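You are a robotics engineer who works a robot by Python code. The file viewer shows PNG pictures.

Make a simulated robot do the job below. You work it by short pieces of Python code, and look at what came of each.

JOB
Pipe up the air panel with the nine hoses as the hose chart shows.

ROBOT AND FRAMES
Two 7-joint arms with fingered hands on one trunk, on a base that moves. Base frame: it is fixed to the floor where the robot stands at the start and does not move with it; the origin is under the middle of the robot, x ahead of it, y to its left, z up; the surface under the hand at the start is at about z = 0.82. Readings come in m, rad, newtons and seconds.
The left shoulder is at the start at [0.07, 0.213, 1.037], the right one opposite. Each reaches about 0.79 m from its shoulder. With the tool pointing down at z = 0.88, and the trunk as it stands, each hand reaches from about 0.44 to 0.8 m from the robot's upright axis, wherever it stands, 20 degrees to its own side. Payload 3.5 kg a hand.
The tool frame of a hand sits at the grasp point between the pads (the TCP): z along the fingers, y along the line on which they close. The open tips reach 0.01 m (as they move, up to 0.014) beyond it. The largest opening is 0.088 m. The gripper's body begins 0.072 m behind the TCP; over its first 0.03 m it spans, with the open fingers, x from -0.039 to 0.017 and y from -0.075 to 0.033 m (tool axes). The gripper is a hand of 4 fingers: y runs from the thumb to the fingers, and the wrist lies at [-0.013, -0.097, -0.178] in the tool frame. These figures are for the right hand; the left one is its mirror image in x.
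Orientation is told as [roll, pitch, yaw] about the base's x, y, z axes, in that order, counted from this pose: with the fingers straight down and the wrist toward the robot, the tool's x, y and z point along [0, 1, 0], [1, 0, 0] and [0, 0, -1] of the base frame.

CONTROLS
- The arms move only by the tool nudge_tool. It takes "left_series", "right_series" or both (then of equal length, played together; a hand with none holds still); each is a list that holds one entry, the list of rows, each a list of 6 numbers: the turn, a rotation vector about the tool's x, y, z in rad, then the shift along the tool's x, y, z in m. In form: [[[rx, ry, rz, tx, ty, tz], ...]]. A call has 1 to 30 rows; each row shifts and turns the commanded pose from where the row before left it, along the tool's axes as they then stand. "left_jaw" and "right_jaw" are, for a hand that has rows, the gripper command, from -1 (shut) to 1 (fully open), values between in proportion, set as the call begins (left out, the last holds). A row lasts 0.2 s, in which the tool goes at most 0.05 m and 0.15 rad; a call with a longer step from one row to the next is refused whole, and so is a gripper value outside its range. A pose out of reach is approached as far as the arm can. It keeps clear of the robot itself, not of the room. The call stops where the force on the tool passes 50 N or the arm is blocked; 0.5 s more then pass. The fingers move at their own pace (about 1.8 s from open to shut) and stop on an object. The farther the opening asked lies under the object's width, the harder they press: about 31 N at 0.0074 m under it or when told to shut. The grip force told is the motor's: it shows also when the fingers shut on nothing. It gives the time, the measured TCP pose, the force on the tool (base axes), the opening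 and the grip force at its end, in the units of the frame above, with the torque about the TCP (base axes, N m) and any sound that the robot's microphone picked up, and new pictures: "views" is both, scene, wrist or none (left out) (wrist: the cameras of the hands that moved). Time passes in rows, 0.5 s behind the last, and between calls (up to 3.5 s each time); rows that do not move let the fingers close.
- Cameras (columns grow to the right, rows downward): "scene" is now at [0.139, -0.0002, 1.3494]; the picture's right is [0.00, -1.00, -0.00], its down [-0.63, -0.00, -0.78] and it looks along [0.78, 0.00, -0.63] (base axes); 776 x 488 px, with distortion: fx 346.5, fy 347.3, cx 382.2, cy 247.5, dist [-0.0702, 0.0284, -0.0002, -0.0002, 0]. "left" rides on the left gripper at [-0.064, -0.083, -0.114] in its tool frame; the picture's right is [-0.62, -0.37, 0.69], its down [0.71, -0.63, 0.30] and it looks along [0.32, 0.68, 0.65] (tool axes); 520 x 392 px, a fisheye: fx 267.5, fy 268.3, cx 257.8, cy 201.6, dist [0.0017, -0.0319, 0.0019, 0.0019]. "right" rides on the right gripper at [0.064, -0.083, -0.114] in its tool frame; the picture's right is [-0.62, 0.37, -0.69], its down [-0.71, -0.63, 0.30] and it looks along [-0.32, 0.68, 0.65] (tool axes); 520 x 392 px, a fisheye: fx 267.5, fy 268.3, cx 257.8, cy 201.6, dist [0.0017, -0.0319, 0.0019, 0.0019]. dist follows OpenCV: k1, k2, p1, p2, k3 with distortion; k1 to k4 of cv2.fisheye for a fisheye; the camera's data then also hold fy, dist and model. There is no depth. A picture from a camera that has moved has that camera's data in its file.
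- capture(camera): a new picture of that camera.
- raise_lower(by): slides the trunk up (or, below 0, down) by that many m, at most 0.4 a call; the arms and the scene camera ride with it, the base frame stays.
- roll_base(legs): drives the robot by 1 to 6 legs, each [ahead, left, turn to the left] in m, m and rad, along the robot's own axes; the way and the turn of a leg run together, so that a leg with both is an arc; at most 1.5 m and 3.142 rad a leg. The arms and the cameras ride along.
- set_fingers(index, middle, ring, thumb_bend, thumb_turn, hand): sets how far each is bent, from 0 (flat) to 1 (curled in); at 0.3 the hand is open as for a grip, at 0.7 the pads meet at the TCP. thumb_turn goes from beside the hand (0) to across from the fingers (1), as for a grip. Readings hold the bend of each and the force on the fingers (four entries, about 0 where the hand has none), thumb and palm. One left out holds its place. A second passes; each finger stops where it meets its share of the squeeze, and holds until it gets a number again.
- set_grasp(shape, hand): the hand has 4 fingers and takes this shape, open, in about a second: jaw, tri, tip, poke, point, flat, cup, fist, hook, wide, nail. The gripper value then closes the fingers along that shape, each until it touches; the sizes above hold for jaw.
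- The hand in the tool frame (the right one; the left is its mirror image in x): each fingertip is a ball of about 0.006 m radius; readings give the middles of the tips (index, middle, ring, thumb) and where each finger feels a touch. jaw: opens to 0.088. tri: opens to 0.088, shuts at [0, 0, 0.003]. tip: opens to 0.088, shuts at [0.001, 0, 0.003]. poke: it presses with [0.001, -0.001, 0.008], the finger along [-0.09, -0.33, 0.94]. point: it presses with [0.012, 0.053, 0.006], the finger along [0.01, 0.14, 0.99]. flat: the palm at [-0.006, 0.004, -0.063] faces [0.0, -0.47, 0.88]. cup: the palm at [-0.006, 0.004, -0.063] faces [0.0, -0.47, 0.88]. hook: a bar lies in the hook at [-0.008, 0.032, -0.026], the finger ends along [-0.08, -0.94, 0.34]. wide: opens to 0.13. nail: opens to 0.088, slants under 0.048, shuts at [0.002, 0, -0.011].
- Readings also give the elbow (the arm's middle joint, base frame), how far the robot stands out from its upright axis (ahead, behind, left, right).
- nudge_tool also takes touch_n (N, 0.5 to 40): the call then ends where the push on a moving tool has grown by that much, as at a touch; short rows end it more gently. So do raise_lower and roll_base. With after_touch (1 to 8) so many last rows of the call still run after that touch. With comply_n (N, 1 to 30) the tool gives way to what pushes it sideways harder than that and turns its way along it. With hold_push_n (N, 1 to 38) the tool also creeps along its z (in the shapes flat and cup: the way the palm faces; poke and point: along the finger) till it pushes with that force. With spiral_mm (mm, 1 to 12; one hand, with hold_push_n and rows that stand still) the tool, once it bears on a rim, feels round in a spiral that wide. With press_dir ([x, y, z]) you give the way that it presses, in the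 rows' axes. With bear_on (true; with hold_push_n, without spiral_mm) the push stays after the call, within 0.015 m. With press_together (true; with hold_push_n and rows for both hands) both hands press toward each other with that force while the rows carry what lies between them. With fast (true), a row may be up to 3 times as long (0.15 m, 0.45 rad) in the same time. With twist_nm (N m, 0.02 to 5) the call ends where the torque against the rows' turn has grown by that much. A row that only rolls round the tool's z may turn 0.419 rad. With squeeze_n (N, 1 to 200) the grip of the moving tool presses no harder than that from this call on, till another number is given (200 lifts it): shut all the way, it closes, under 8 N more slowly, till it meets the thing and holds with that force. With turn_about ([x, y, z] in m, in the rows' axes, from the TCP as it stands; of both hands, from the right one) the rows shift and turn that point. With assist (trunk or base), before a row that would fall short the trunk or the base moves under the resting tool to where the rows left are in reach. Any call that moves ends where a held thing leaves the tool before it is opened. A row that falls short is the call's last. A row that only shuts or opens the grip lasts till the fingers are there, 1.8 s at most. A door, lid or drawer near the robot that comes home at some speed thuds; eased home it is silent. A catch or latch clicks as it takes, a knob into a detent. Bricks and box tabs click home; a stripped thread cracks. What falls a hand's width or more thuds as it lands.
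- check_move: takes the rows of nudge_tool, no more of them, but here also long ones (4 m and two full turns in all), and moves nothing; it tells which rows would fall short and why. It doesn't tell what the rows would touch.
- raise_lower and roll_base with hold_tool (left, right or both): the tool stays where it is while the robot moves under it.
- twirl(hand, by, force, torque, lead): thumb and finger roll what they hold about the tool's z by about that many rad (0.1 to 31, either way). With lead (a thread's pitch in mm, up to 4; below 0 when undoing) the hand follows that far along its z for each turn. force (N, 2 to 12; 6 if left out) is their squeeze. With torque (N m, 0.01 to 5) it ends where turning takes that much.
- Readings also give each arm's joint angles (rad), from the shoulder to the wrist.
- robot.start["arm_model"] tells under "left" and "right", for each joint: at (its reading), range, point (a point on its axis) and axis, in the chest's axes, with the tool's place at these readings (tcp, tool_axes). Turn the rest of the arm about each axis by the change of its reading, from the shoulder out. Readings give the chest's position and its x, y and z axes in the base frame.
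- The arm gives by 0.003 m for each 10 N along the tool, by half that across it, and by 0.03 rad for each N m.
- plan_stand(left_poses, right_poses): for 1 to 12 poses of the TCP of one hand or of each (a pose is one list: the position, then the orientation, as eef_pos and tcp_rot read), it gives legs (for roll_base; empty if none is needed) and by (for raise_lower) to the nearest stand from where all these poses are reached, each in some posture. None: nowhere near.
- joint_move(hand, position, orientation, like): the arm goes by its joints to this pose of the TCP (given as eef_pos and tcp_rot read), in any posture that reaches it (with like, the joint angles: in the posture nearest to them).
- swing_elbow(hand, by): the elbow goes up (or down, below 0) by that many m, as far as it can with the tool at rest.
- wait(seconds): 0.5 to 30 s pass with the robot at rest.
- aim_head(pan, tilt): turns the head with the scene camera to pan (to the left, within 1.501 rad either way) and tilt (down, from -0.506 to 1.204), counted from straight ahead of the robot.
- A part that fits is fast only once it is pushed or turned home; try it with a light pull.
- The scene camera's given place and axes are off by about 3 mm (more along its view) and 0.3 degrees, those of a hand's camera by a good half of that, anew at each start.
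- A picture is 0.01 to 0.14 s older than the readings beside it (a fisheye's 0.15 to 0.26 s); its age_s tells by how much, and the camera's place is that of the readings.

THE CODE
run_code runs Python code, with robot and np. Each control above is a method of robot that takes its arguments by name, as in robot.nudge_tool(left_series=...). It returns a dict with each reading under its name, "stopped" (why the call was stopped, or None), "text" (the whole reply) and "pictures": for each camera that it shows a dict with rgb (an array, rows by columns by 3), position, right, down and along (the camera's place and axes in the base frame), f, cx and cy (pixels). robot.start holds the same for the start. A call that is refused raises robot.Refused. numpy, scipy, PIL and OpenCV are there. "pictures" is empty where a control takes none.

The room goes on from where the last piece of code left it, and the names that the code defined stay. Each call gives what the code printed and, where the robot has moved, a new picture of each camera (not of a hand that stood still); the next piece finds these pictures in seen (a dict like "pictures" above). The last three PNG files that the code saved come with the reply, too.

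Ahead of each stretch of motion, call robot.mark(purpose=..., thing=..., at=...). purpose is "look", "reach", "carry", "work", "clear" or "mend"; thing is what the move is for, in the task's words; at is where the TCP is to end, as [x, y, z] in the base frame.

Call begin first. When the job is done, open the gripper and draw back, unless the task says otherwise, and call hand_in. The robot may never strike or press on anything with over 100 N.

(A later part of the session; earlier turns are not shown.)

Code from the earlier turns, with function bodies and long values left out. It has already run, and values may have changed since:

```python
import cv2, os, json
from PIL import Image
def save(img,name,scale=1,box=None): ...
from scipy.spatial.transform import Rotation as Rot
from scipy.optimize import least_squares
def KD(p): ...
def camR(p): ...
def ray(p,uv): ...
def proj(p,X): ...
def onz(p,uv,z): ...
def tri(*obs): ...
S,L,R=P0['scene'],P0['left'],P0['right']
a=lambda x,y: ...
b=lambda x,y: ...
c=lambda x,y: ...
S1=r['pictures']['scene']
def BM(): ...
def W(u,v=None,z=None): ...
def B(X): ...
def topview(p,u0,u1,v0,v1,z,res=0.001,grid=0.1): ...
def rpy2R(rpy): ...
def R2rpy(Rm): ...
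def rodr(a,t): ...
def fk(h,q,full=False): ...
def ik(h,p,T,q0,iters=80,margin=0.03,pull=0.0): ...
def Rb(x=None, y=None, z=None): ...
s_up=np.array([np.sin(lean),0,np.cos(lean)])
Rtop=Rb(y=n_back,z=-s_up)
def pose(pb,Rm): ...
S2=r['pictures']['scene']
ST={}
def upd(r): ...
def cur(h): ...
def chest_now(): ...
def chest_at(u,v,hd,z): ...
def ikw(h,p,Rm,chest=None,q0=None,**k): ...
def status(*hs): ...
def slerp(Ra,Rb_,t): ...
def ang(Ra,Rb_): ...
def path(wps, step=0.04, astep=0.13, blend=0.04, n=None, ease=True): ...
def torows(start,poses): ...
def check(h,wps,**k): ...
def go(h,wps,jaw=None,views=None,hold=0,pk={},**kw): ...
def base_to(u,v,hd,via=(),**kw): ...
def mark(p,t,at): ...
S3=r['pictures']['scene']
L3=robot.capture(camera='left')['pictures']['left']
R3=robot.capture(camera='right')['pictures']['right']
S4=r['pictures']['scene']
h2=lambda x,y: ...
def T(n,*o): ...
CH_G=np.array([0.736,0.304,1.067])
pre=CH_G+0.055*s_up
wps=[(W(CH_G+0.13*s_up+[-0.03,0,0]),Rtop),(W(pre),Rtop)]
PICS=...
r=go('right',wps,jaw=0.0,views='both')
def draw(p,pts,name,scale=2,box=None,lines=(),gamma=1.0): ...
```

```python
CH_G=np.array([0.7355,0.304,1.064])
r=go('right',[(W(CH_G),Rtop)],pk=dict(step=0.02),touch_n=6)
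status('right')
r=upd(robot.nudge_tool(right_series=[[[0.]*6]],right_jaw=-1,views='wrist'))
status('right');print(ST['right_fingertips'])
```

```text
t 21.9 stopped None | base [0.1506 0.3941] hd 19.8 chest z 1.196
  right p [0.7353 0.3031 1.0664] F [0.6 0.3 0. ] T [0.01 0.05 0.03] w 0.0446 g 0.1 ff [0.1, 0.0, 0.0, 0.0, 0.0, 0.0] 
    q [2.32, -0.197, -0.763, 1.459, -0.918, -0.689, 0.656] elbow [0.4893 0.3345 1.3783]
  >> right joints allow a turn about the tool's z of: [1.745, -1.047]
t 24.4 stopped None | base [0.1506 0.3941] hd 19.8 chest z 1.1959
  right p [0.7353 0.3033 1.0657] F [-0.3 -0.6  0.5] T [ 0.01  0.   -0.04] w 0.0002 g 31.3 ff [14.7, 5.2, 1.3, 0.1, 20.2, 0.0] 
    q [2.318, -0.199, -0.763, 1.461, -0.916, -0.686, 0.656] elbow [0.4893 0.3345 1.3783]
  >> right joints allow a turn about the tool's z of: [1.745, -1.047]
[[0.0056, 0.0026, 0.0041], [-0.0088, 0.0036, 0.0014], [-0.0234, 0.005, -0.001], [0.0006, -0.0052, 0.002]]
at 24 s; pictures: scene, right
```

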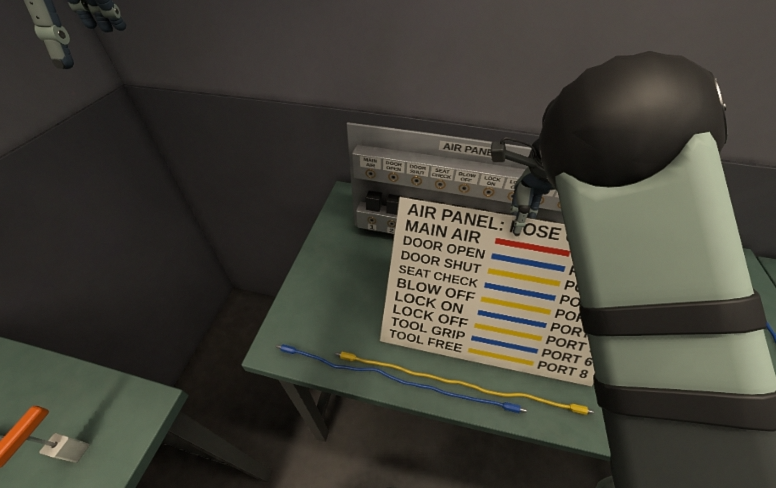

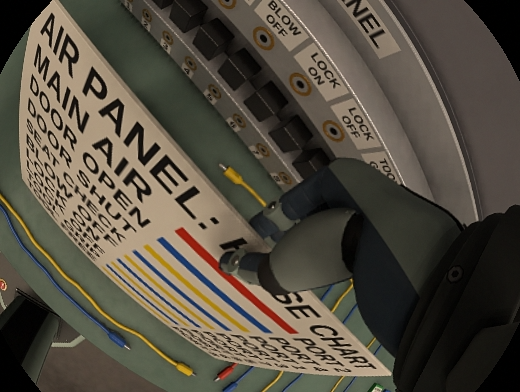

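```python
PICS['R7']=seen['right'];PICS['S7']=seen['scene']
mark("carry","hose chart",W(CH_G+[0,0,0.04]))
p,Rm=cur('right')
r=go('right',[(p+W(-0.003,0,0.03),Rm)],pk=dict(step=0.006),touch_n=10,views='both')
status('right');print(ST['right_fingertips'])
save(np.hstack([PICS['R7']['rgb'][150:330,170:350],r['pictures']['right']['rgb'][150:330,170:350]]),'a.png',4)
```

```text
t 26.4 stopped None | base [0.1506 0.3941] hd 19.8 chest z 1.196
  right p [0.7323 0.3008 1.0954] F [ 0.8 -0.3 -2.7] T [ 0.04 -0.1   0.01] w 0.0002 g 31.2 ff [20.2, 7.6, 1.8, 0.0, 28.4, 0.1] 
    q [2.382, -0.187, -0.759, 1.443, -0.942, -0.757, 0.674] elbow [0.4787 0.3232 1.3953]
  >> right joints allow a turn about the tool's z of: [1.745, -1.047]
[[0.0054, 0.0043, 0.0036], [-0.0113, 0.0038, 0.0019], [-0.0223, 0.0038, -0.0006], [-0.0005, -0.0061, 0.0019]]
at 26 s; pictures: scene, right, a.png
```

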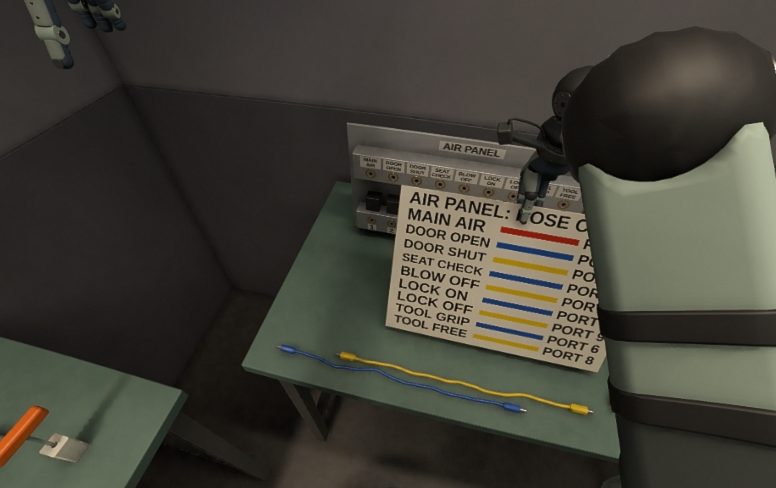

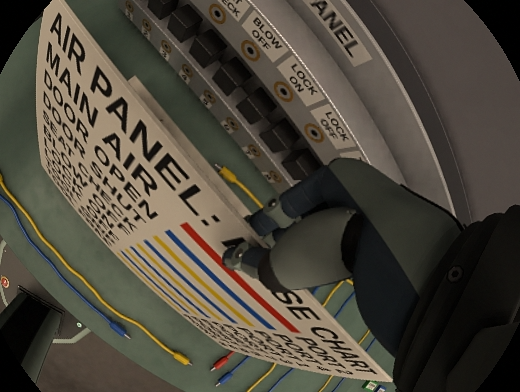

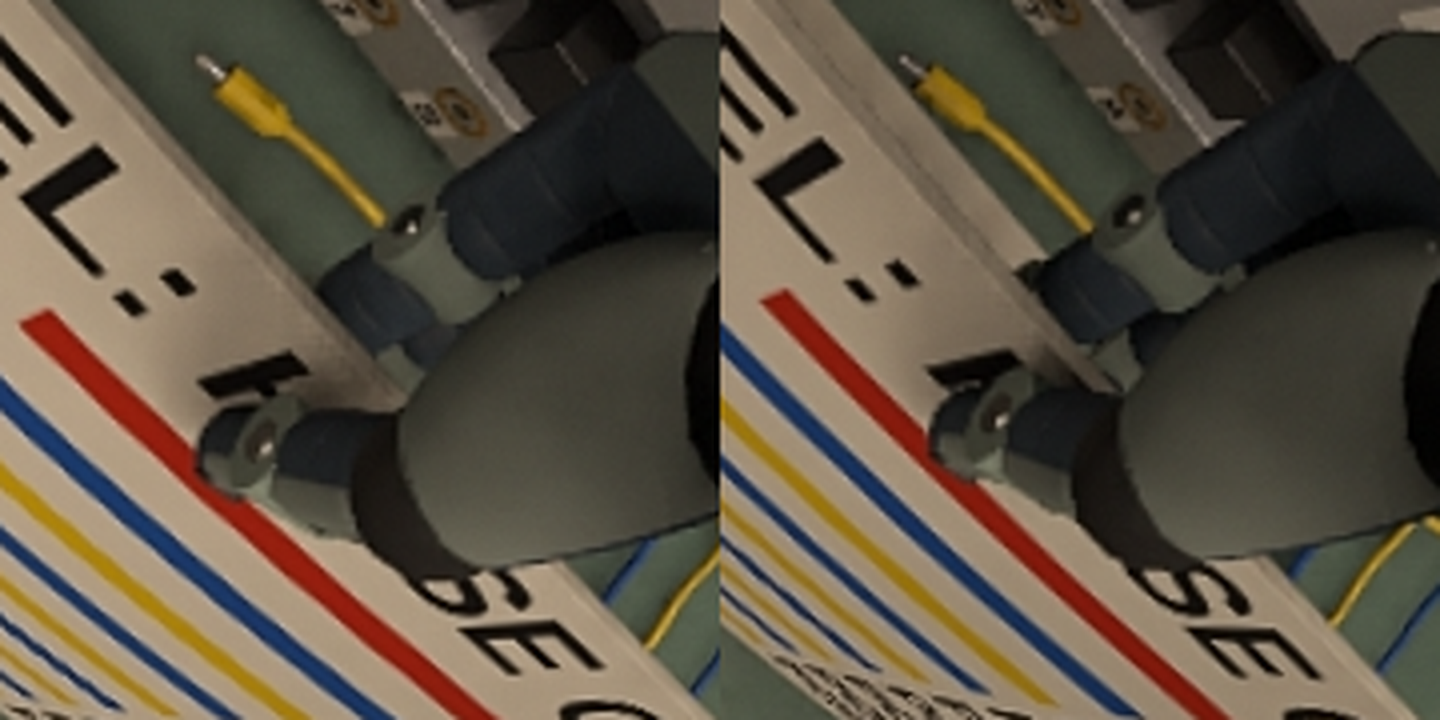

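```python
PICS['R8']=seen['right'];PICS['S8']=seen['scene']
CHM=dict(TL=(0.7455,0.5135,1.087),TR=(0.7455,0.0945,1.087),BL=(0.597,0.5135,0.824),BR=(0.597,0.0945,0.824),FL=(0.791,0.5135,0.822),FR=(0.791,0.0945,0.822))
CHM={k:np.array(v) for k,v in CHM.items()}
def fitchart(obs,x0=None):
    def tf(x,P): return Rot.from_rotvec(x[:3]).apply(P-CH_G)+x[3:]
    def f(x): return np.concatenate([proj(p,W(tf(x,CHM[k])))-uv for p,k,uv in obs]+[(x[3:]-B(cur('right')[0]))*150])
    s=least_squares(f,np.r_[0,0,0,B(cur('right')[0])]);print('rot deg',np.degrees(s.x[:3]),'res',np.round(s.fun,1))
    out={k:tf(s.x,v) for k,v in CHM.items()}
    for k in out: print(k,out[k])
    return out
p=PICS['R8'];s=PICS['S8']
o=fitchart([(p,'BL',(41,163)),(p,'TR',(391,381)),(p,'FL',(135,76)),(s,'TL',(402,185)),(s,'BL',(386,326)),(s,'BR',(600,372))])
E=lambda o:[(W(o[a_]),W(o[b_])) for a_,b_ in [('TL','TR'),('TL','BL'),('TR','BR'),('BL','BR'),('BL','FL'),('BR','FR'),('FL','FR')]]
draw(p,[],'a.png',lines=E(o));
```

```text
rot deg [-2.3647 -5.1182 -1.8598] res [-0.4  0.2  1.5  0.2  0.3 -0.8  0.1  1.2  1.5  0.  -1.9  1.7  0.1  0.8 -0.3]
TL [0.7482 0.5158 1.1088]
TR [0.7338 0.0974 1.1254]
BL [0.6236 0.5092 0.8337]
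BR [0.6093 0.0907 0.8504]
FL [0.8169 0.5031 0.8491]
FR [0.8026 0.0847 0.8658]
at 26 s; pictures: a.png
```

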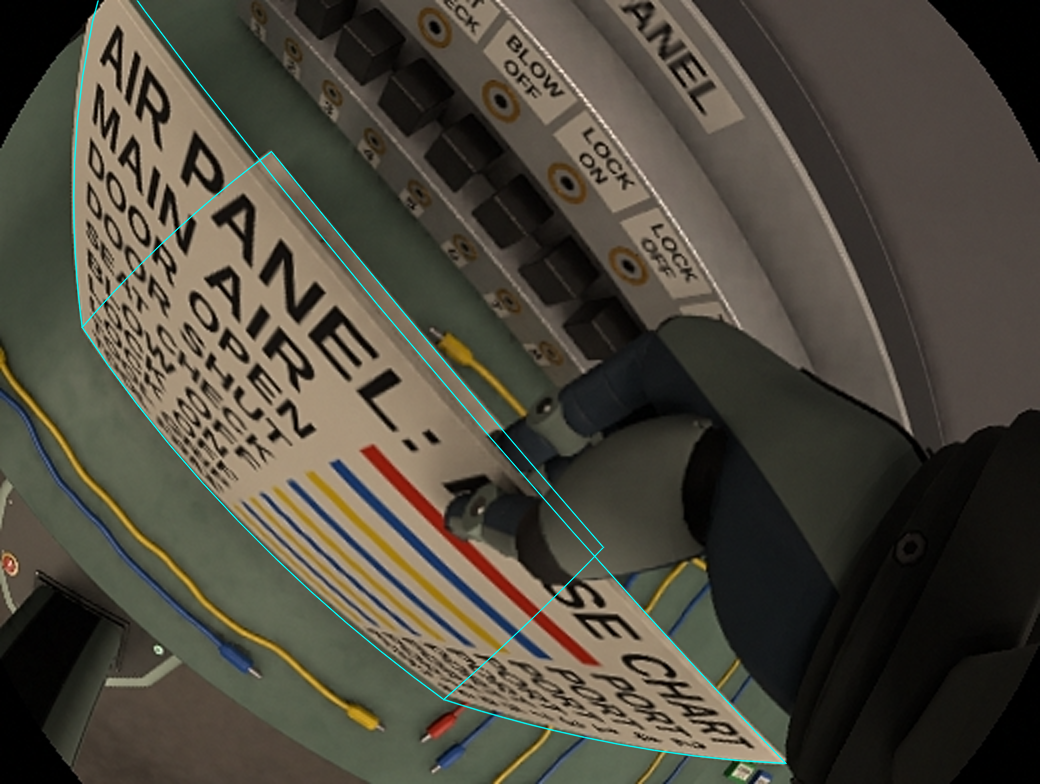

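```python
mark("carry","hose chart",W(0.903,-0.61,1.064))
upd(robot.raise_lower(by=0.045))
r=base_to(0.125,-0.53,55)
r=upd(robot.aim_head(pan=-0.85,tilt=0.8))
status('right');print(ST['right_fingertips'],ST['stands out'])
```

```text
t 34.4 stopped None | base [ 0.1296 -0.528 ] hd 55.0 chest z 1.2407
  right p [ 0.6571 -0.265   1.1393] F [-0.1 -0.6 -3.1] T [ 0.06 -0.1   0.02] w 0.0002 g 31.0 ff [21.7, 6.0, 3.0, 0.0, 29.4, 0.1] 
    q [2.374, -0.194, -0.777, 1.436, -0.967, -0.75, 0.689] elbow [ 0.4378 -0.391   1.437 ]
[[0.0046, 0.0033, 0.0041], [-0.0098, 0.0039, 0.0024], [-0.0238, 0.0038, -0.001], [-0.0005, -0.0061, 0.0019]] [0.583, 0.265, 0.336, 0.364]
at 34 s; pictures: scene, right, left
```

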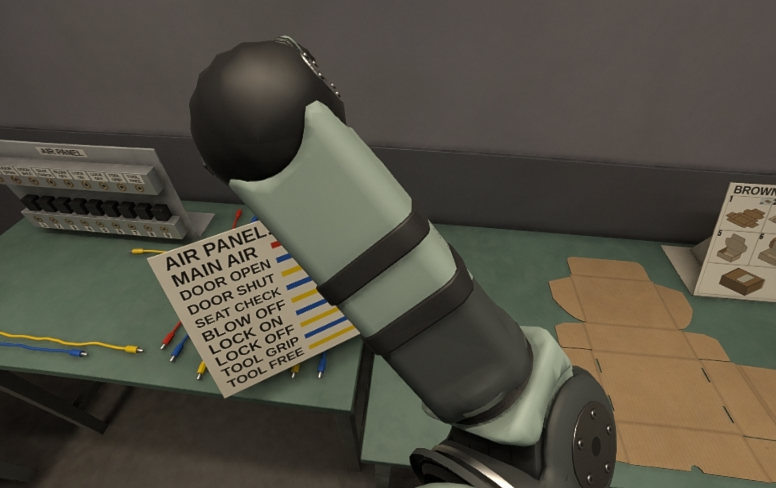

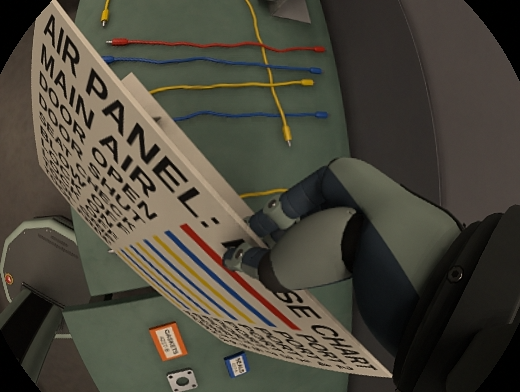

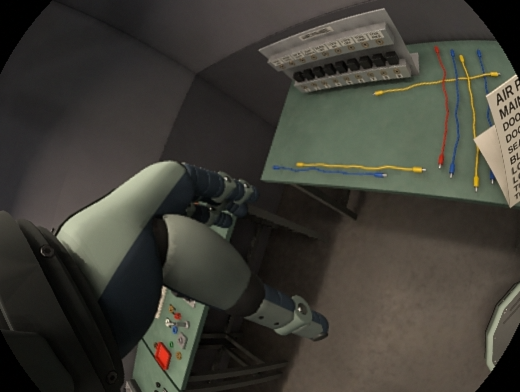

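```python
PICS['S9']=seen['scene'];PICS['R9']=seen['right'];PICS['L9']=seen['left']
Rc=Rot.from_rotvec(np.radians([-2.3,-5.1,-1.9])).as_matrix()
Rset=BM()@Rc.T@BM().T@Rtop
CH_P=np.array([0.90,-0.605,1.065])
wps=[(W(0.80,-0.56,1.135),slerp(cur('right')[1],Rset,0.75)),(W(CH_P+[0,0,0.045]),Rset),(W(CH_P+[0,0,0.02]),Rset)]
check('right',wps+[(W(CH_P-[0,0,0.01]),Rset)])
print(ikw('right',W(CH_P+[0,0,0.04]),Rset,iters=200))
save(topview(PICS['S9'],0.35,1.2,-1.2,0.8,0.82),'a.png',0.8)
```

```text
check right 14 every row is in reach
right fingertips at the last pose, as now bent (base frame): [[0.781, -0.749, 1.052], [0.781, -0.764, 1.052], [0.78, -0.777, 1.054], [0.774, -0.753, 1.058]]
(array([ 2.1149,  1.0094, -0.4713,  0.339 , -0.4455, -1.4637,  0.2979]), np.float64(0.00010544074737952424), array([ 0.6319, -0.623 ,  1.2941]))
at 34 s; pictures: scene, a.png
```

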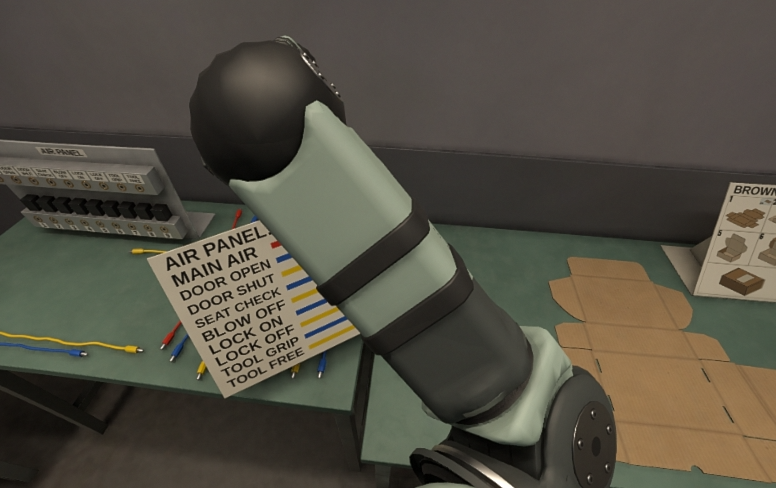

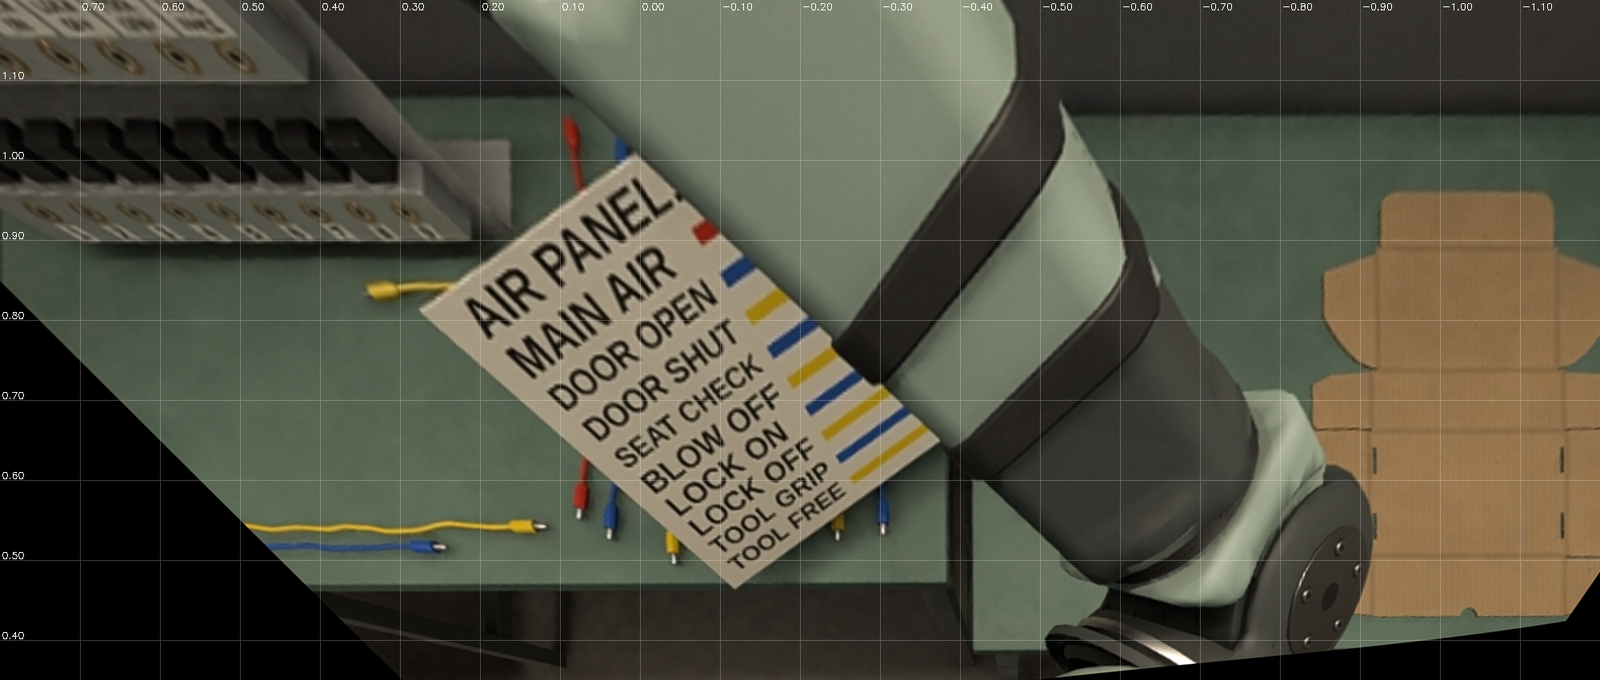

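```python
T('seals',(PICS['R9'],(236,363)),(S1,h2(812,383)),(S2,h2(1510,243)),(R3,h2(535,758)))
T('gaskets',(PICS['R9'],(168,340)),(S1,h2(816,459)),(S2,h2(1423,336)))
T('flap',(PICS['S9'],(548,278)),(S1,h2(853,273)),(R,(295,386)))
T('flapcorner',(PICS['S9'],(566,275)),(S1,h2(907,263)))
T('tabcorner',(PICS['R9'],(63,309)),(S1,h2(876,603)),(S2,h2(1343,522)))
save(topview(S1,0.35,1.2,-1.2,0.0,0.80),'a.png')
```

```text
seals [ 0.72   -0.6103  0.8243] [(1.1, 0.2), (0.3, 0.8), (-1.3, -0.8), (0.1, 0.7)]
gaskets [ 0.5945 -0.5079  0.8192] [(-0.1, 0.3), (1.0, 0.6), (-0.9, -1.5)]
flap [ 0.6959 -0.7164  0.962 ] [(-25.8, 16.0), (18.2, 1.8), (22.5, -12.9)]
flapcorner [ 0.7863 -0.8488  0.9214] [(1.3, 3.0), (-2.0, -1.5)]
tabcorner [ 0.4002 -0.4165  0.7991] [(-0.1, 0.9), (0.8, 0.6), (-1.5, -1.5)]
at 34 s; pictures: a.png
```

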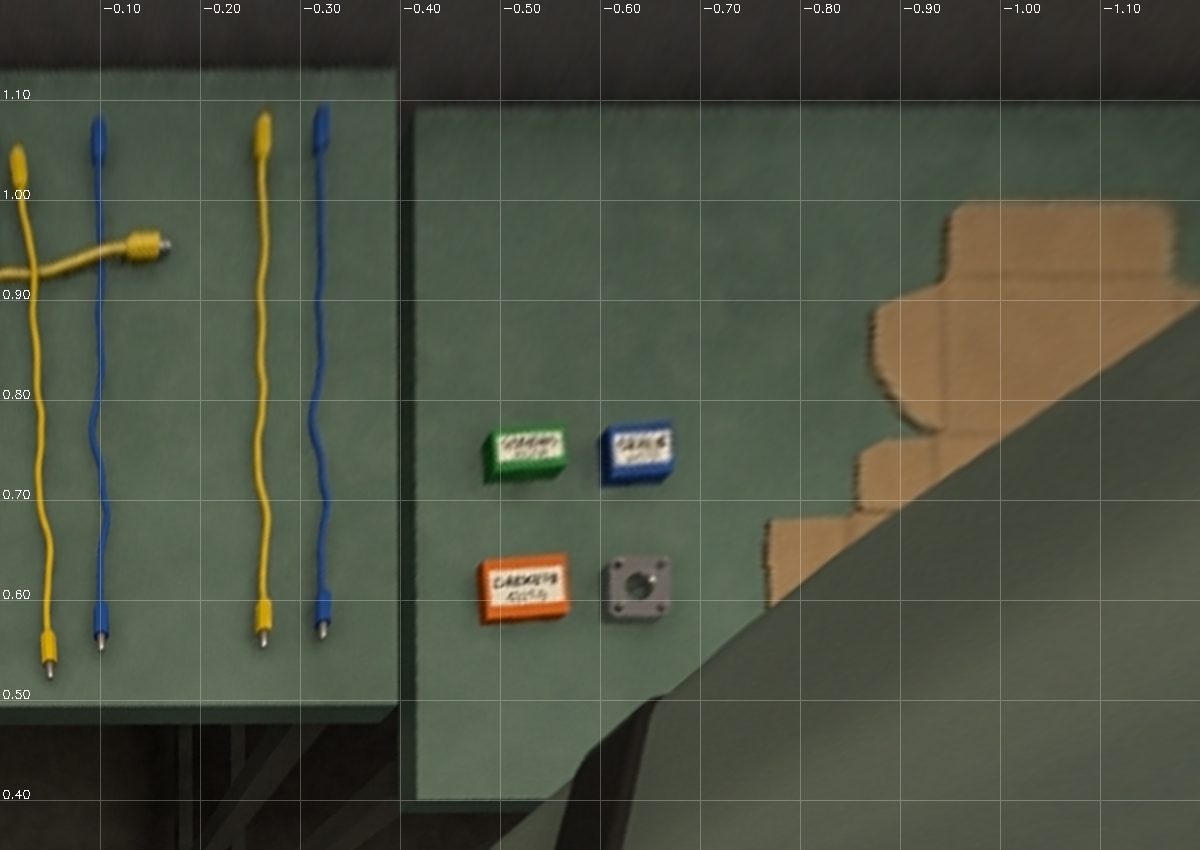

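```python
CH_P=np.array([0.908,-0.638,1.044])
mark("carry","hose chart",W(CH_P))
wps=[(W(0.80,-0.58,1.135),slerp(cur('right')[1],Rset,0.75)),(W(CH_P+[0,0,0.06]),Rset),(W(CH_P+[0,0,0.02]),Rset)]
t=check('right',wps+[(W(CH_P-[0,0,0.01]),Rset)])
if 'every row' in t:
    r=go('right',wps,pk=dict(step=0.025,astep=0.06),views='both')
    status('right')
```

```text
check right 16 right hand would fall short: row 14 (row 14: the arm is stretched; short by 0.008 m and 0.0 rad; another posture of the arm reaches the last pose; with assist the robot looks for a place from which the rows are in reach)
right fingertips at the last pose, as now bent (base frame): [[0.783, -0.783, 1.031], [0.783, -0.798, 1.031], [0.783, -0.811, 1.033], [0.776, -0.787, 1.037]]
at 34 s; pictures: scene
```

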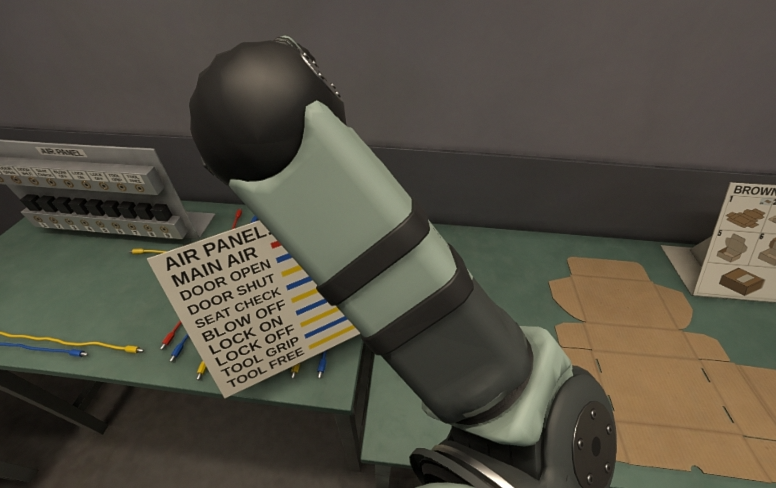

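```python
Rc=Rot.from_rotvec(np.radians([-2.3,-2.5,-1.9])).as_matrix()
Rset=BM()@Rc.T@BM().T@Rtop
CH_P=np.array([0.903,-0.638,1.044])
wps=[(W(0.80,-0.58,1.135),slerp(cur('right')[1],Rset,0.75)),(W(CH_P+[0,0,0.06]),Rset),(W(CH_P+[0,0,0.025]),Rset)]
t=check('right',wps+[(W(CH_P-[0,0,0.01]),Rset)])
if 'every row' in t:
    r=go('right',wps,pk=dict(step=0.025,astep=0.06),views='both')
    status('right')
```

```text
check right 16 every row is in reach
right fingertips at the last pose, as now bent (base frame): [[0.778, -0.782, 1.031], [0.778, -0.797, 1.031], [0.778, -0.811, 1.033], [0.771, -0.787, 1.037]]
t 40.1 stopped None | base [ 0.1296 -0.528 ] hd 55.0 chest z 1.2406
  right p [ 0.9018 -0.6384  1.0716] F [ 0.  -0.2 -2.1] T [-0.   -0.09 -0.01] w 0.0002 g 30.8 ff [21.3, 5.8, 3.0, 0.0, 29.3, 0.1] 
    q [2.22, 1.025, -0.682, 0.517, -0.546, -1.251, 0.316] elbow [ 0.6248 -0.6418  1.3073]
  >> right joints allow a turn about the tool's z of: [0.873, -0.349]
at 40 s; pictures: scene, right
```

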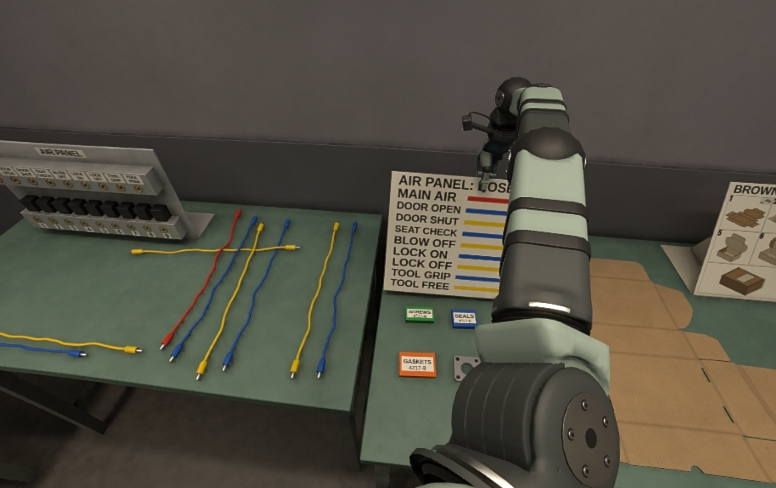

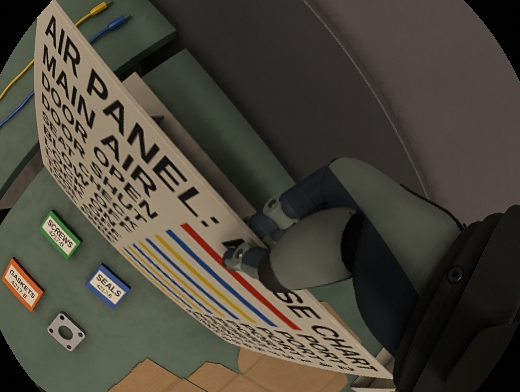

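```python
PICS['S10']=seen['scene'];PICS['R10']=seen['right']
p,Rm=cur('right')
r=go('right',[(W(CH_P+[0.002,0,-0.004]),Rm)],pk=dict(step=0.004),touch_n=5,views='both')
status('right')
```

```text
STOPPED stopped in row 10 (right hand): the force on the tool changed by as much as was asked; the commanded pose now lies on the row's line, as far along as the tool got
t 42.5 stopped stopped in row 10 (right hand): the force on the tool changed by as much as was asked; the commanded pose now lies on the row's line, as far along as the tool got | base [ 0.1296 -0.528 ] hd 55.0 chest z 1.2405
  right p [ 0.9071 -0.6386  1.044 ] F [-0.  -0.3 -1.4] T [-0.03  0.   -0.02] w 0.0002 g 31.2 ff [21.3, 5.8, 3.2, 0.1, 29.5, 0.0] 
    q [2.115, 1.051, -0.585, 0.49, -0.483, -1.227, 0.264] elbow [ 0.6283 -0.6401  1.2894]
  >> right joints allow a turn about the tool's z of: [0.698, -0.175]
  >> stopped in row 10 (right hand): the force on the tool changed by as much as was asked; the commanded pose now lies on the row's line, as far along as the tool got
at 42 s; pictures: scene, right
```

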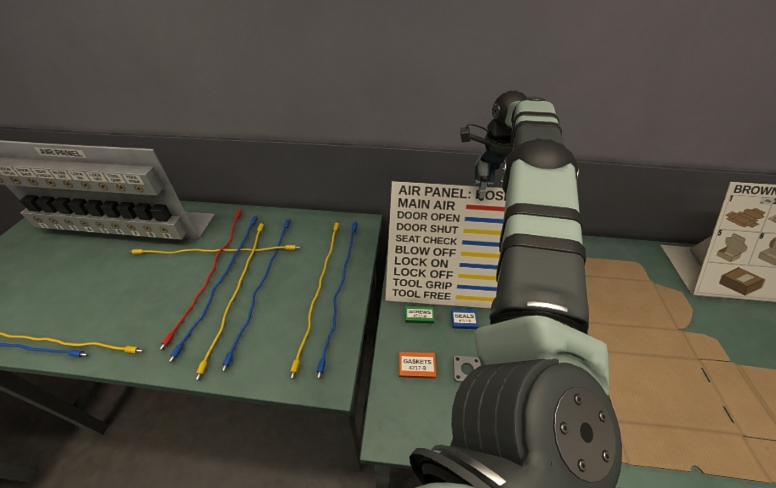

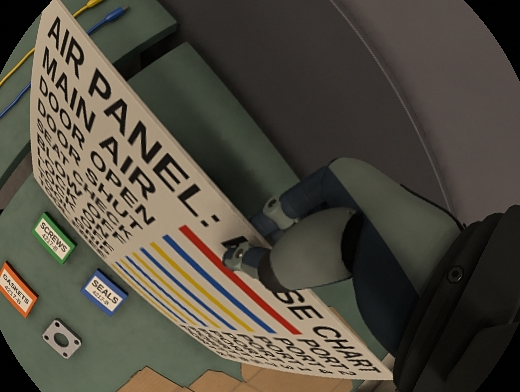

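```python
PICS['S11']=seen['scene'];PICS['R11']=seen['right']
CH_SET=cur('right')
def Rplug(h,az,a=45,roll=0,pitch=0,side='ring'):
    # plug axis at azimuth az (deg, bench axes); a = lean of the fingers toward the plug's tip
    az,a=np.radians(az),np.radians(a)
    Tt=np.array([np.cos(az),np.sin(az),0]);D=np.array([0,0,-1.])
    if pitch:
        Q=Rot.from_rotvec(np.cross(Tt,[0,0,1])*np.radians(pitch));Tt=Q.apply(Tt);D=Q.apply(D)
    if roll: D=Rot.from_rotvec(Tt*np.radians(roll)).apply(D)
    z=np.sin(a)*Tt+np.cos(a)*D
    x=-np.cos(a)*Tt+np.sin(a)*D
    if (h=='left')!=(side=='index'): x=-x
    return Rb(x=x,z=z)
def ikpath(h,poses,chest,q0):
    out=[];q=np.array(q0)
    for p,Rm in poses:
        q,e,el=ikw(h,p,Rm,chest,q,iters=60,pull=0.03);out.append((q,e,el))
    return out
q0=ST['right_joint angles']
for side in('ring','index'):
  for pb,az,ch in [((1.02,0.07,0.83),0,(0.2,0.05,40,1.1)),((1.02,0.07,0.83),0,(0.24,0.1,30,1.04)),((0.85,0.55,0.89),0,(0.2,0.5,20,1.1)),((0.85,0.55,0.89),0,(0.2,0.5,0,1.1)),((0.85,0.55,1.03),0,(0.2,0.5,20,1.1)),((0.6,0.15,0.83),-120,(0.1,0.45,20,1.1)),((0.6,0.15,0.83),-180,(0.1,0.45,0,1.1)),((0.545,0.59,0.83),90,(0.1,0.45,20,1.1))]:
    c_=chest_at(*ch);st=(W(0.7,ch[1]-0.1,1.1),Rplug('right',0,side=side))
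    q,e,el=ikw('right',*st,c_,q0,iters=200,pull=0.03)
    Rs=[(st[0]+(W(pb)-st[0])*t,Rplug('right',az*t,side=side)) for t in np.linspace(0,1,8)]
    q,e,el=ikpath('right',Rs,c_,q)[-1]
    print(side,pb,az,ch,np.round(q,2),round(e,4),el)
```

```text
ring (1.02, 0.07, 0.83) 0 (0.2, 0.05, 40, 1.1) [ 1.82  0.58 -0.4   0.95 -0.77  0.1  -1.37] 0.0 [ 0.682  -0.0464  1.1342]
ring (1.02, 0.07, 0.83) 0 (0.24, 0.1, 30, 1.04) [ 2.04  0.42 -0.41  1.19 -0.79  0.05 -1.47] 0.0 [ 0.6849 -0.0404  1.1371]
ring (0.85, 0.55, 0.89) 0 (0.2, 0.5, 20, 1.1) [ 2.23  0.16 -0.    1.72 -0.44  0.31 -1.61] 0.0 [0.5843 0.3643 1.2573]
ring (0.85, 0.55, 0.89) 0 (0.2, 0.5, 0, 1.1) [ 1.99 -0.    0.54  1.32 -0.14  0.05 -1.76] 0.0 [0.5473 0.3027 1.1971]
ring (0.85, 0.55, 1.03) 0 (0.2, 0.5, 20, 1.1) [ 2.57  0.09 -0.06  1.73 -0.44  0.03 -1.42] 0.0 [0.5162 0.3597 1.3331]
ring (0.6, 0.15, 0.83) -120 (0.1, 0.45, 20, 1.1) [ 2.09  0.04 -0.08  1.96  0.92 -0.06  0.43] 0.0 [0.4955 0.3515 1.2209]
ring (0.6, 0.15, 0.83) -180 (0.1, 0.45, 0, 1.1) [ 1.47 -0.27 -0.77  0.58  0.72 -1.74  0.57] 0.0 [0.4533 0.2979 1.0503]
ring (0.545, 0.59, 0.83) 90 (0.1, 0.45, 20, 1.1) [ 1.88  0.16  0.18  1.38 -0.94 -0.81 -2.49] 0.0 [0.5198 0.3326 1.1628]
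index (1.02, 0.07, 0.83) 0 (0.2, 0.05, 40, 1.1) [ 1.51 -0.04 -0.87  0.71  0.15 -0.8   2.53] 0.0 [0.6205 0.1111 1.0634]
index (1.02, 0.07, 0.83) 0 (0.24, 0.1, 30, 1.04) [ 1.55 -0.37 -1.39  1.   -0.52 -0.62  2.97] 0.0017 [0.6113 0.1619 1.0289]
index (0.85, 0.55, 0.89) 0 (0.2, 0.5, 20, 1.1) [ 1.82 -0.37  0.39  0.9   1.41 -0.27  1.73] 0.0001 [0.549  0.5254 1.1413]
index (0.85, 0.55, 0.89) 0 (0.2, 0.5, 0, 1.1) [ 1.22 -0.37  1.97  0.64  0.06  1.72 -0.4 ] 0.0033 [0.5202 0.4193 1.0193]
index (0.85, 0.55, 1.03) 0 (0.2, 0.5, 20, 1.1) [ 2.15 -0.37  0.38  0.98  1.44 -0.47  1.54] 0.0022 [0.5228 0.5158 1.2268]
index (0.6, 0.15, 0.83) -120 (0.1, 0.45, 20, 1.1) [ 1.53  0.16 -0.54  0.79  0.97 -1.92  2.75] 0.0001 [0.5275 0.3147 1.065 ]
index (0.6, 0.15, 0.83) -180 (0.1, 0.45, 0, 1.1) [ 1.63  0.22  0.05  0.62  1.44 -1.98  2.97] 0.0898 [0.4569 0.1739 1.0893]
index (0.545, 0.59, 0.83) 90 (0.1, 0.45, 20, 1.1) [1.97 0.29 0.57 2.2  0.12 1.   0.39] 0.0 [0.5173 0.303  1.1898]
at 42 s; pictures: none, as the robot has not moved
```

```python
mark("clear","hose chart",W(0.72,-0.42,1.16))
r=upd(robot.nudge_tool(right_series=[[[0.]*6]],right_jaw=0.3))
p,Rm=cur('right');pb=B(p)
Rp=Rplug('right',0)
wps=[(W(pb+[0.003,0,0.05]),Rm),(W(0.83,-0.58,1.16),slerp(Rm,Rp,0.15)),(W(0.74,-0.45,1.14),slerp(Rm,Rp,0.6)),(W(0.74,-0.38,1.05),Rp)]
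t=check('right',wps)
if 'every row' in t:
    r=go('right',wps,pk=dict(blend=0.025),views='both')
status('right')
```

```text
check right 19 every row is in reach
right fingertips at the last pose, as now bent (base frame): [[0.666, -0.47, 1.043], [0.675, -0.472, 1.053], [0.683, -0.472, 1.065], [0.658, -0.539, 1.047]]
t 49.8 stopped None | base [ 0.1296 -0.528 ] hd 55.0 chest z 1.2388
  right p [ 0.7402 -0.3787  1.0489] F [ 0.2 -1.   0.9] T [0.   0.03 0.01] w 0.0573 g 0.0 ff [0.0, 0.1, 0.0, 0.0, 0.1, 0.0] 
    q [2.142, -0.058, -1.037, 2.21, -1.237, 0.712, -1.491] elbow [ 0.4969 -0.3854  1.3881]
  >> right joints allow a turn about the tool's z of: [0.524, -1.92]
at 50 s; pictures: scene, right
```

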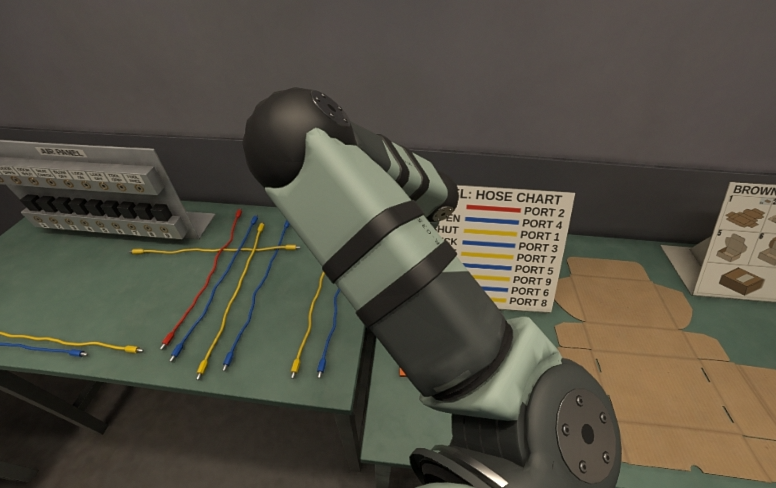

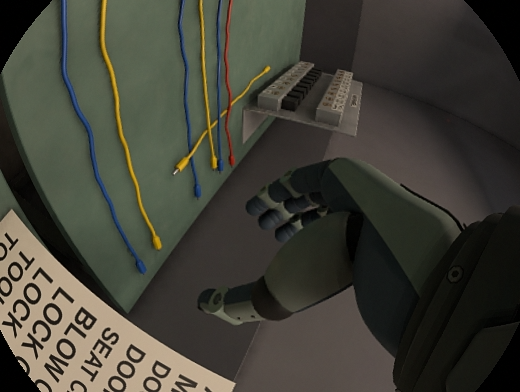

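```python
PICS['S12']=seen['scene'];PICS['R12']=seen['right']
mark("reach","red hose",W(1.015,0.066,0.83))
r=base_to(0.21,0.05,35)
upd(robot.raise_lower(by=-0.10))
r=upd(robot.set_grasp(shape='tip',hand='right'))
print(ST['right_fingertips'],ST['right_bend'],ST['right_width'])
r=upd(robot.aim_head(pan=-0.4,tilt=0.7))
status('right')
PICS['S13']=r['pictures']['scene'];PICS['R13']=robot.capture(camera='right')['pictures']['right'];PICS['L13']=robot.capture(camera='left')['pictures']['left']
save(PICS['S13']['rgb'],'a.png',2);save(PICS['R13']['rgb'],'b.png',2.5)
```

```text
[[-0.0008, 0.0478, 0.0026], [-0.0078, -0.0023, -0.0364], [-0.0211, -0.0057, -0.0419], [0.0002, -0.0501, 0.0004]] [0.31, 0.9, 0.92, 0.34, 0.98] 0.0801
t 57.8 stopped None | base [0.2044 0.0558] hd 34.8 chest z 1.1398
  right p [ 0.8334 -0.0168  0.9489] F [-0.5  0.   0. ] T [-0.01 -0.   -0.02] w 0.0808 g 0.0 ff [0.0, 0.1, 0.0, 0.0, 0.0, 0.1] 
    q [2.142, -0.056, -1.035, 2.211, -1.237, 0.714, -1.494] elbow [0.6064 0.0593 1.2899]
at 58 s; pictures: scene, right, left, a.png, b.png
```

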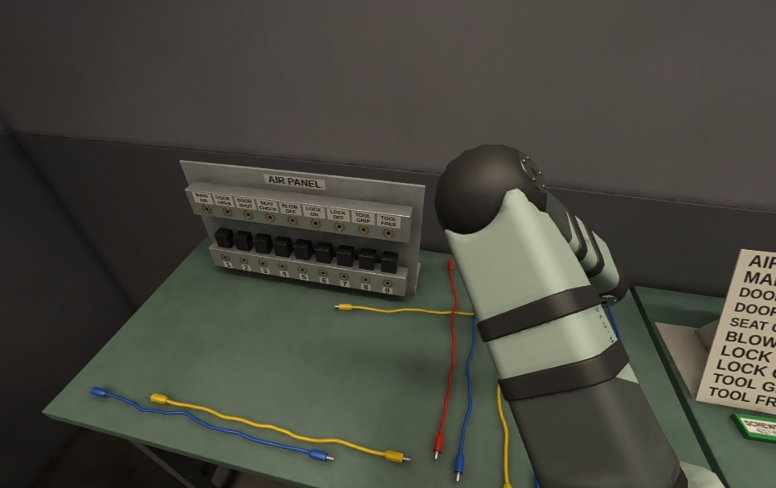

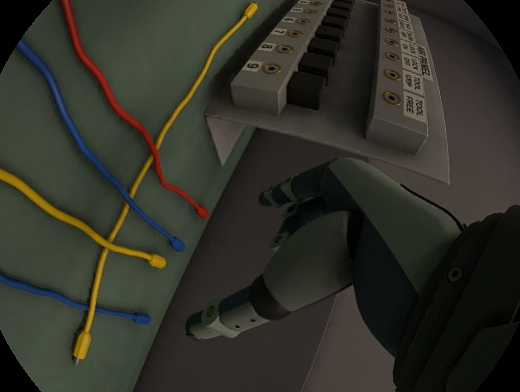

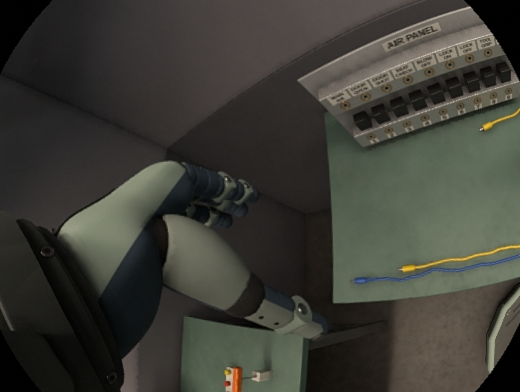

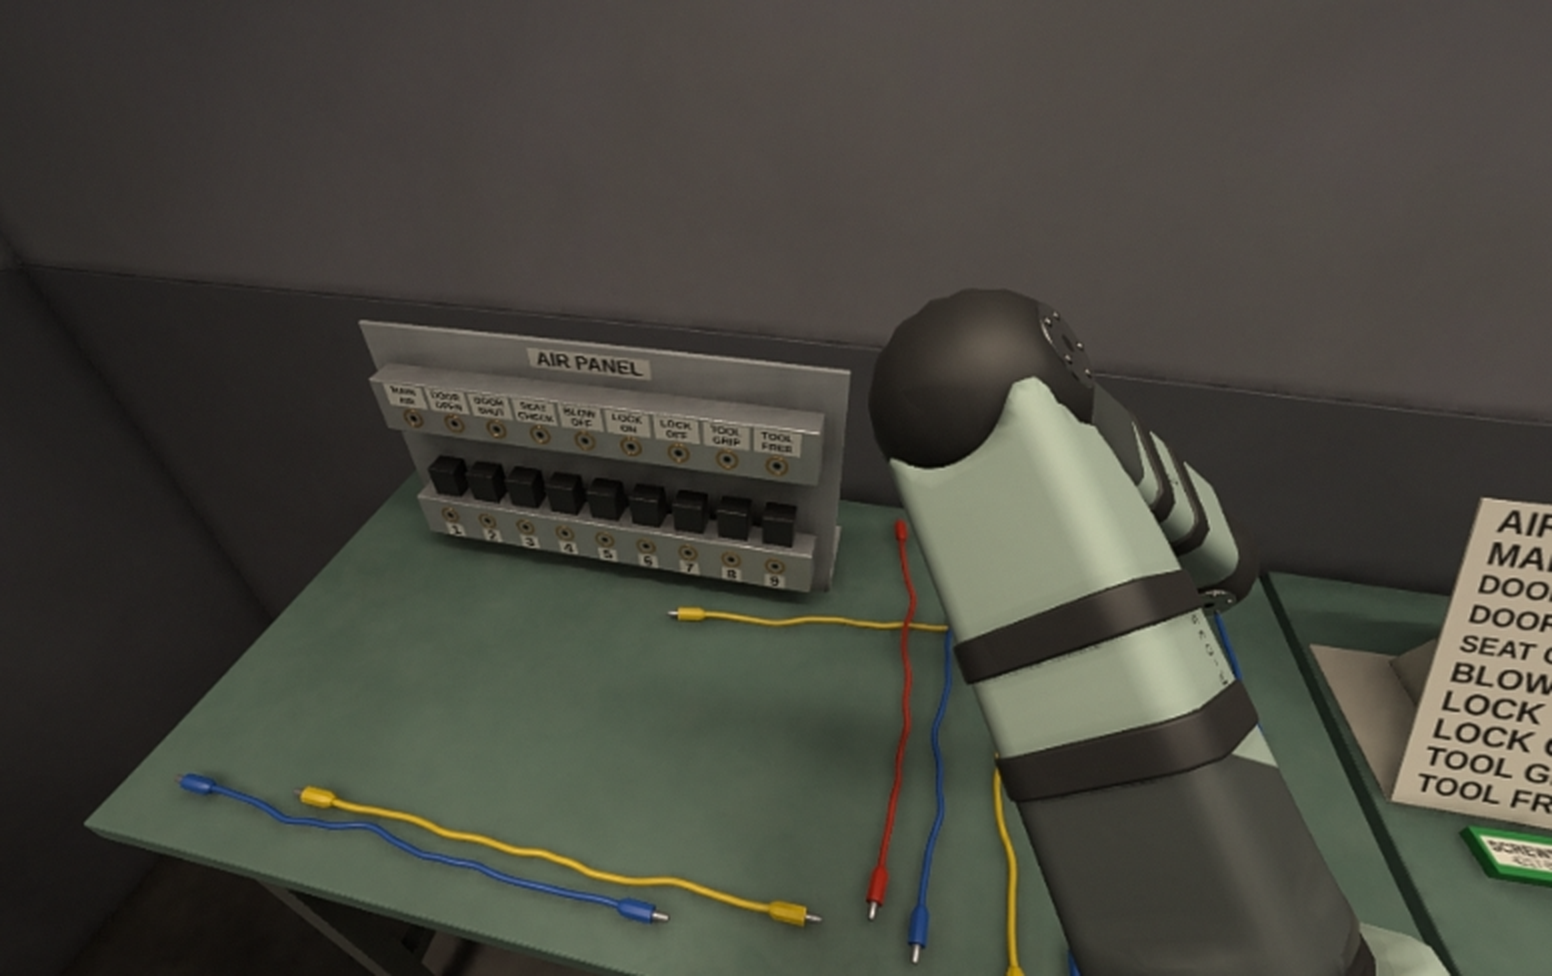

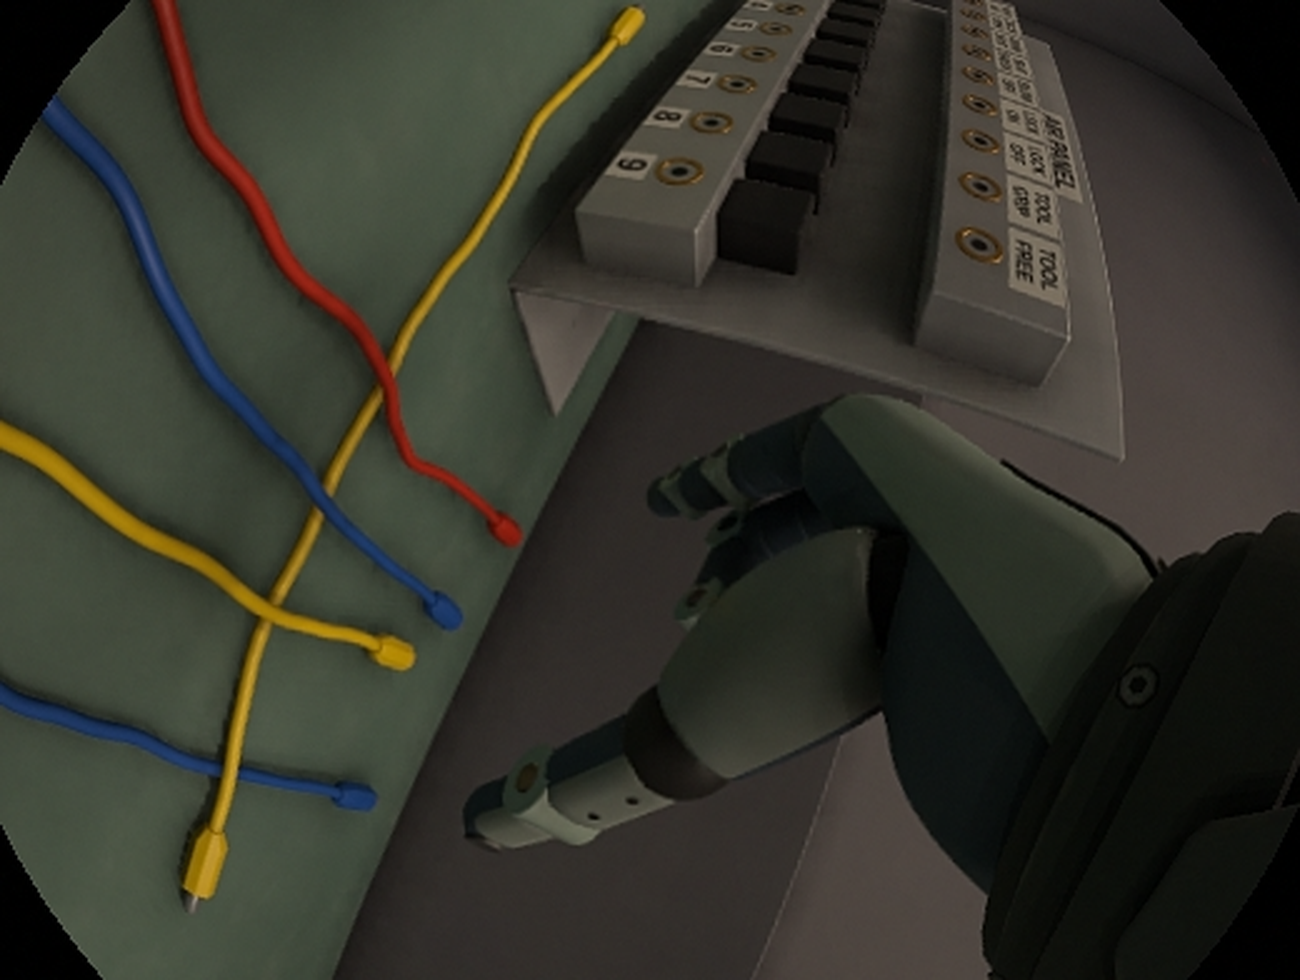

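```python
def faceview(p,v0,v1,z0,z1,u=0.866,res=0.0005):
    vs=np.arange(v1,v0,-res);zs=np.arange(z1,z0,-res)
    Z,V=np.meshgrid(zs,vs,indexing='ij')
    X=W(np.c_[np.full(Z.size,u),V.ravel(),Z.ravel()])
    uv=proj(p,X).reshape(*Z.shape,2).astype(np.float32)
    return cv2.remap(p['rgb'],uv[...,0],uv[...,1],cv2.INTER_CUBIC)
ims=[faceview(PICS[k],0.15,0.65,0.84,1.09,res=0.0007) for k in('S13','R13','R8','L13','S10','R6')]
ims=[(255*(i/255.)**0.7).astype(np.uint8) for i in ims]
save(np.vstack([np.hstack(ims[i:i+2]) for i in(0,2,4)]),'a.png')
save(PICS['R13']['rgb'],'b.png',10,(50,310,120,380))
```

```text
at 58 s; pictures: a.png, b.png
```

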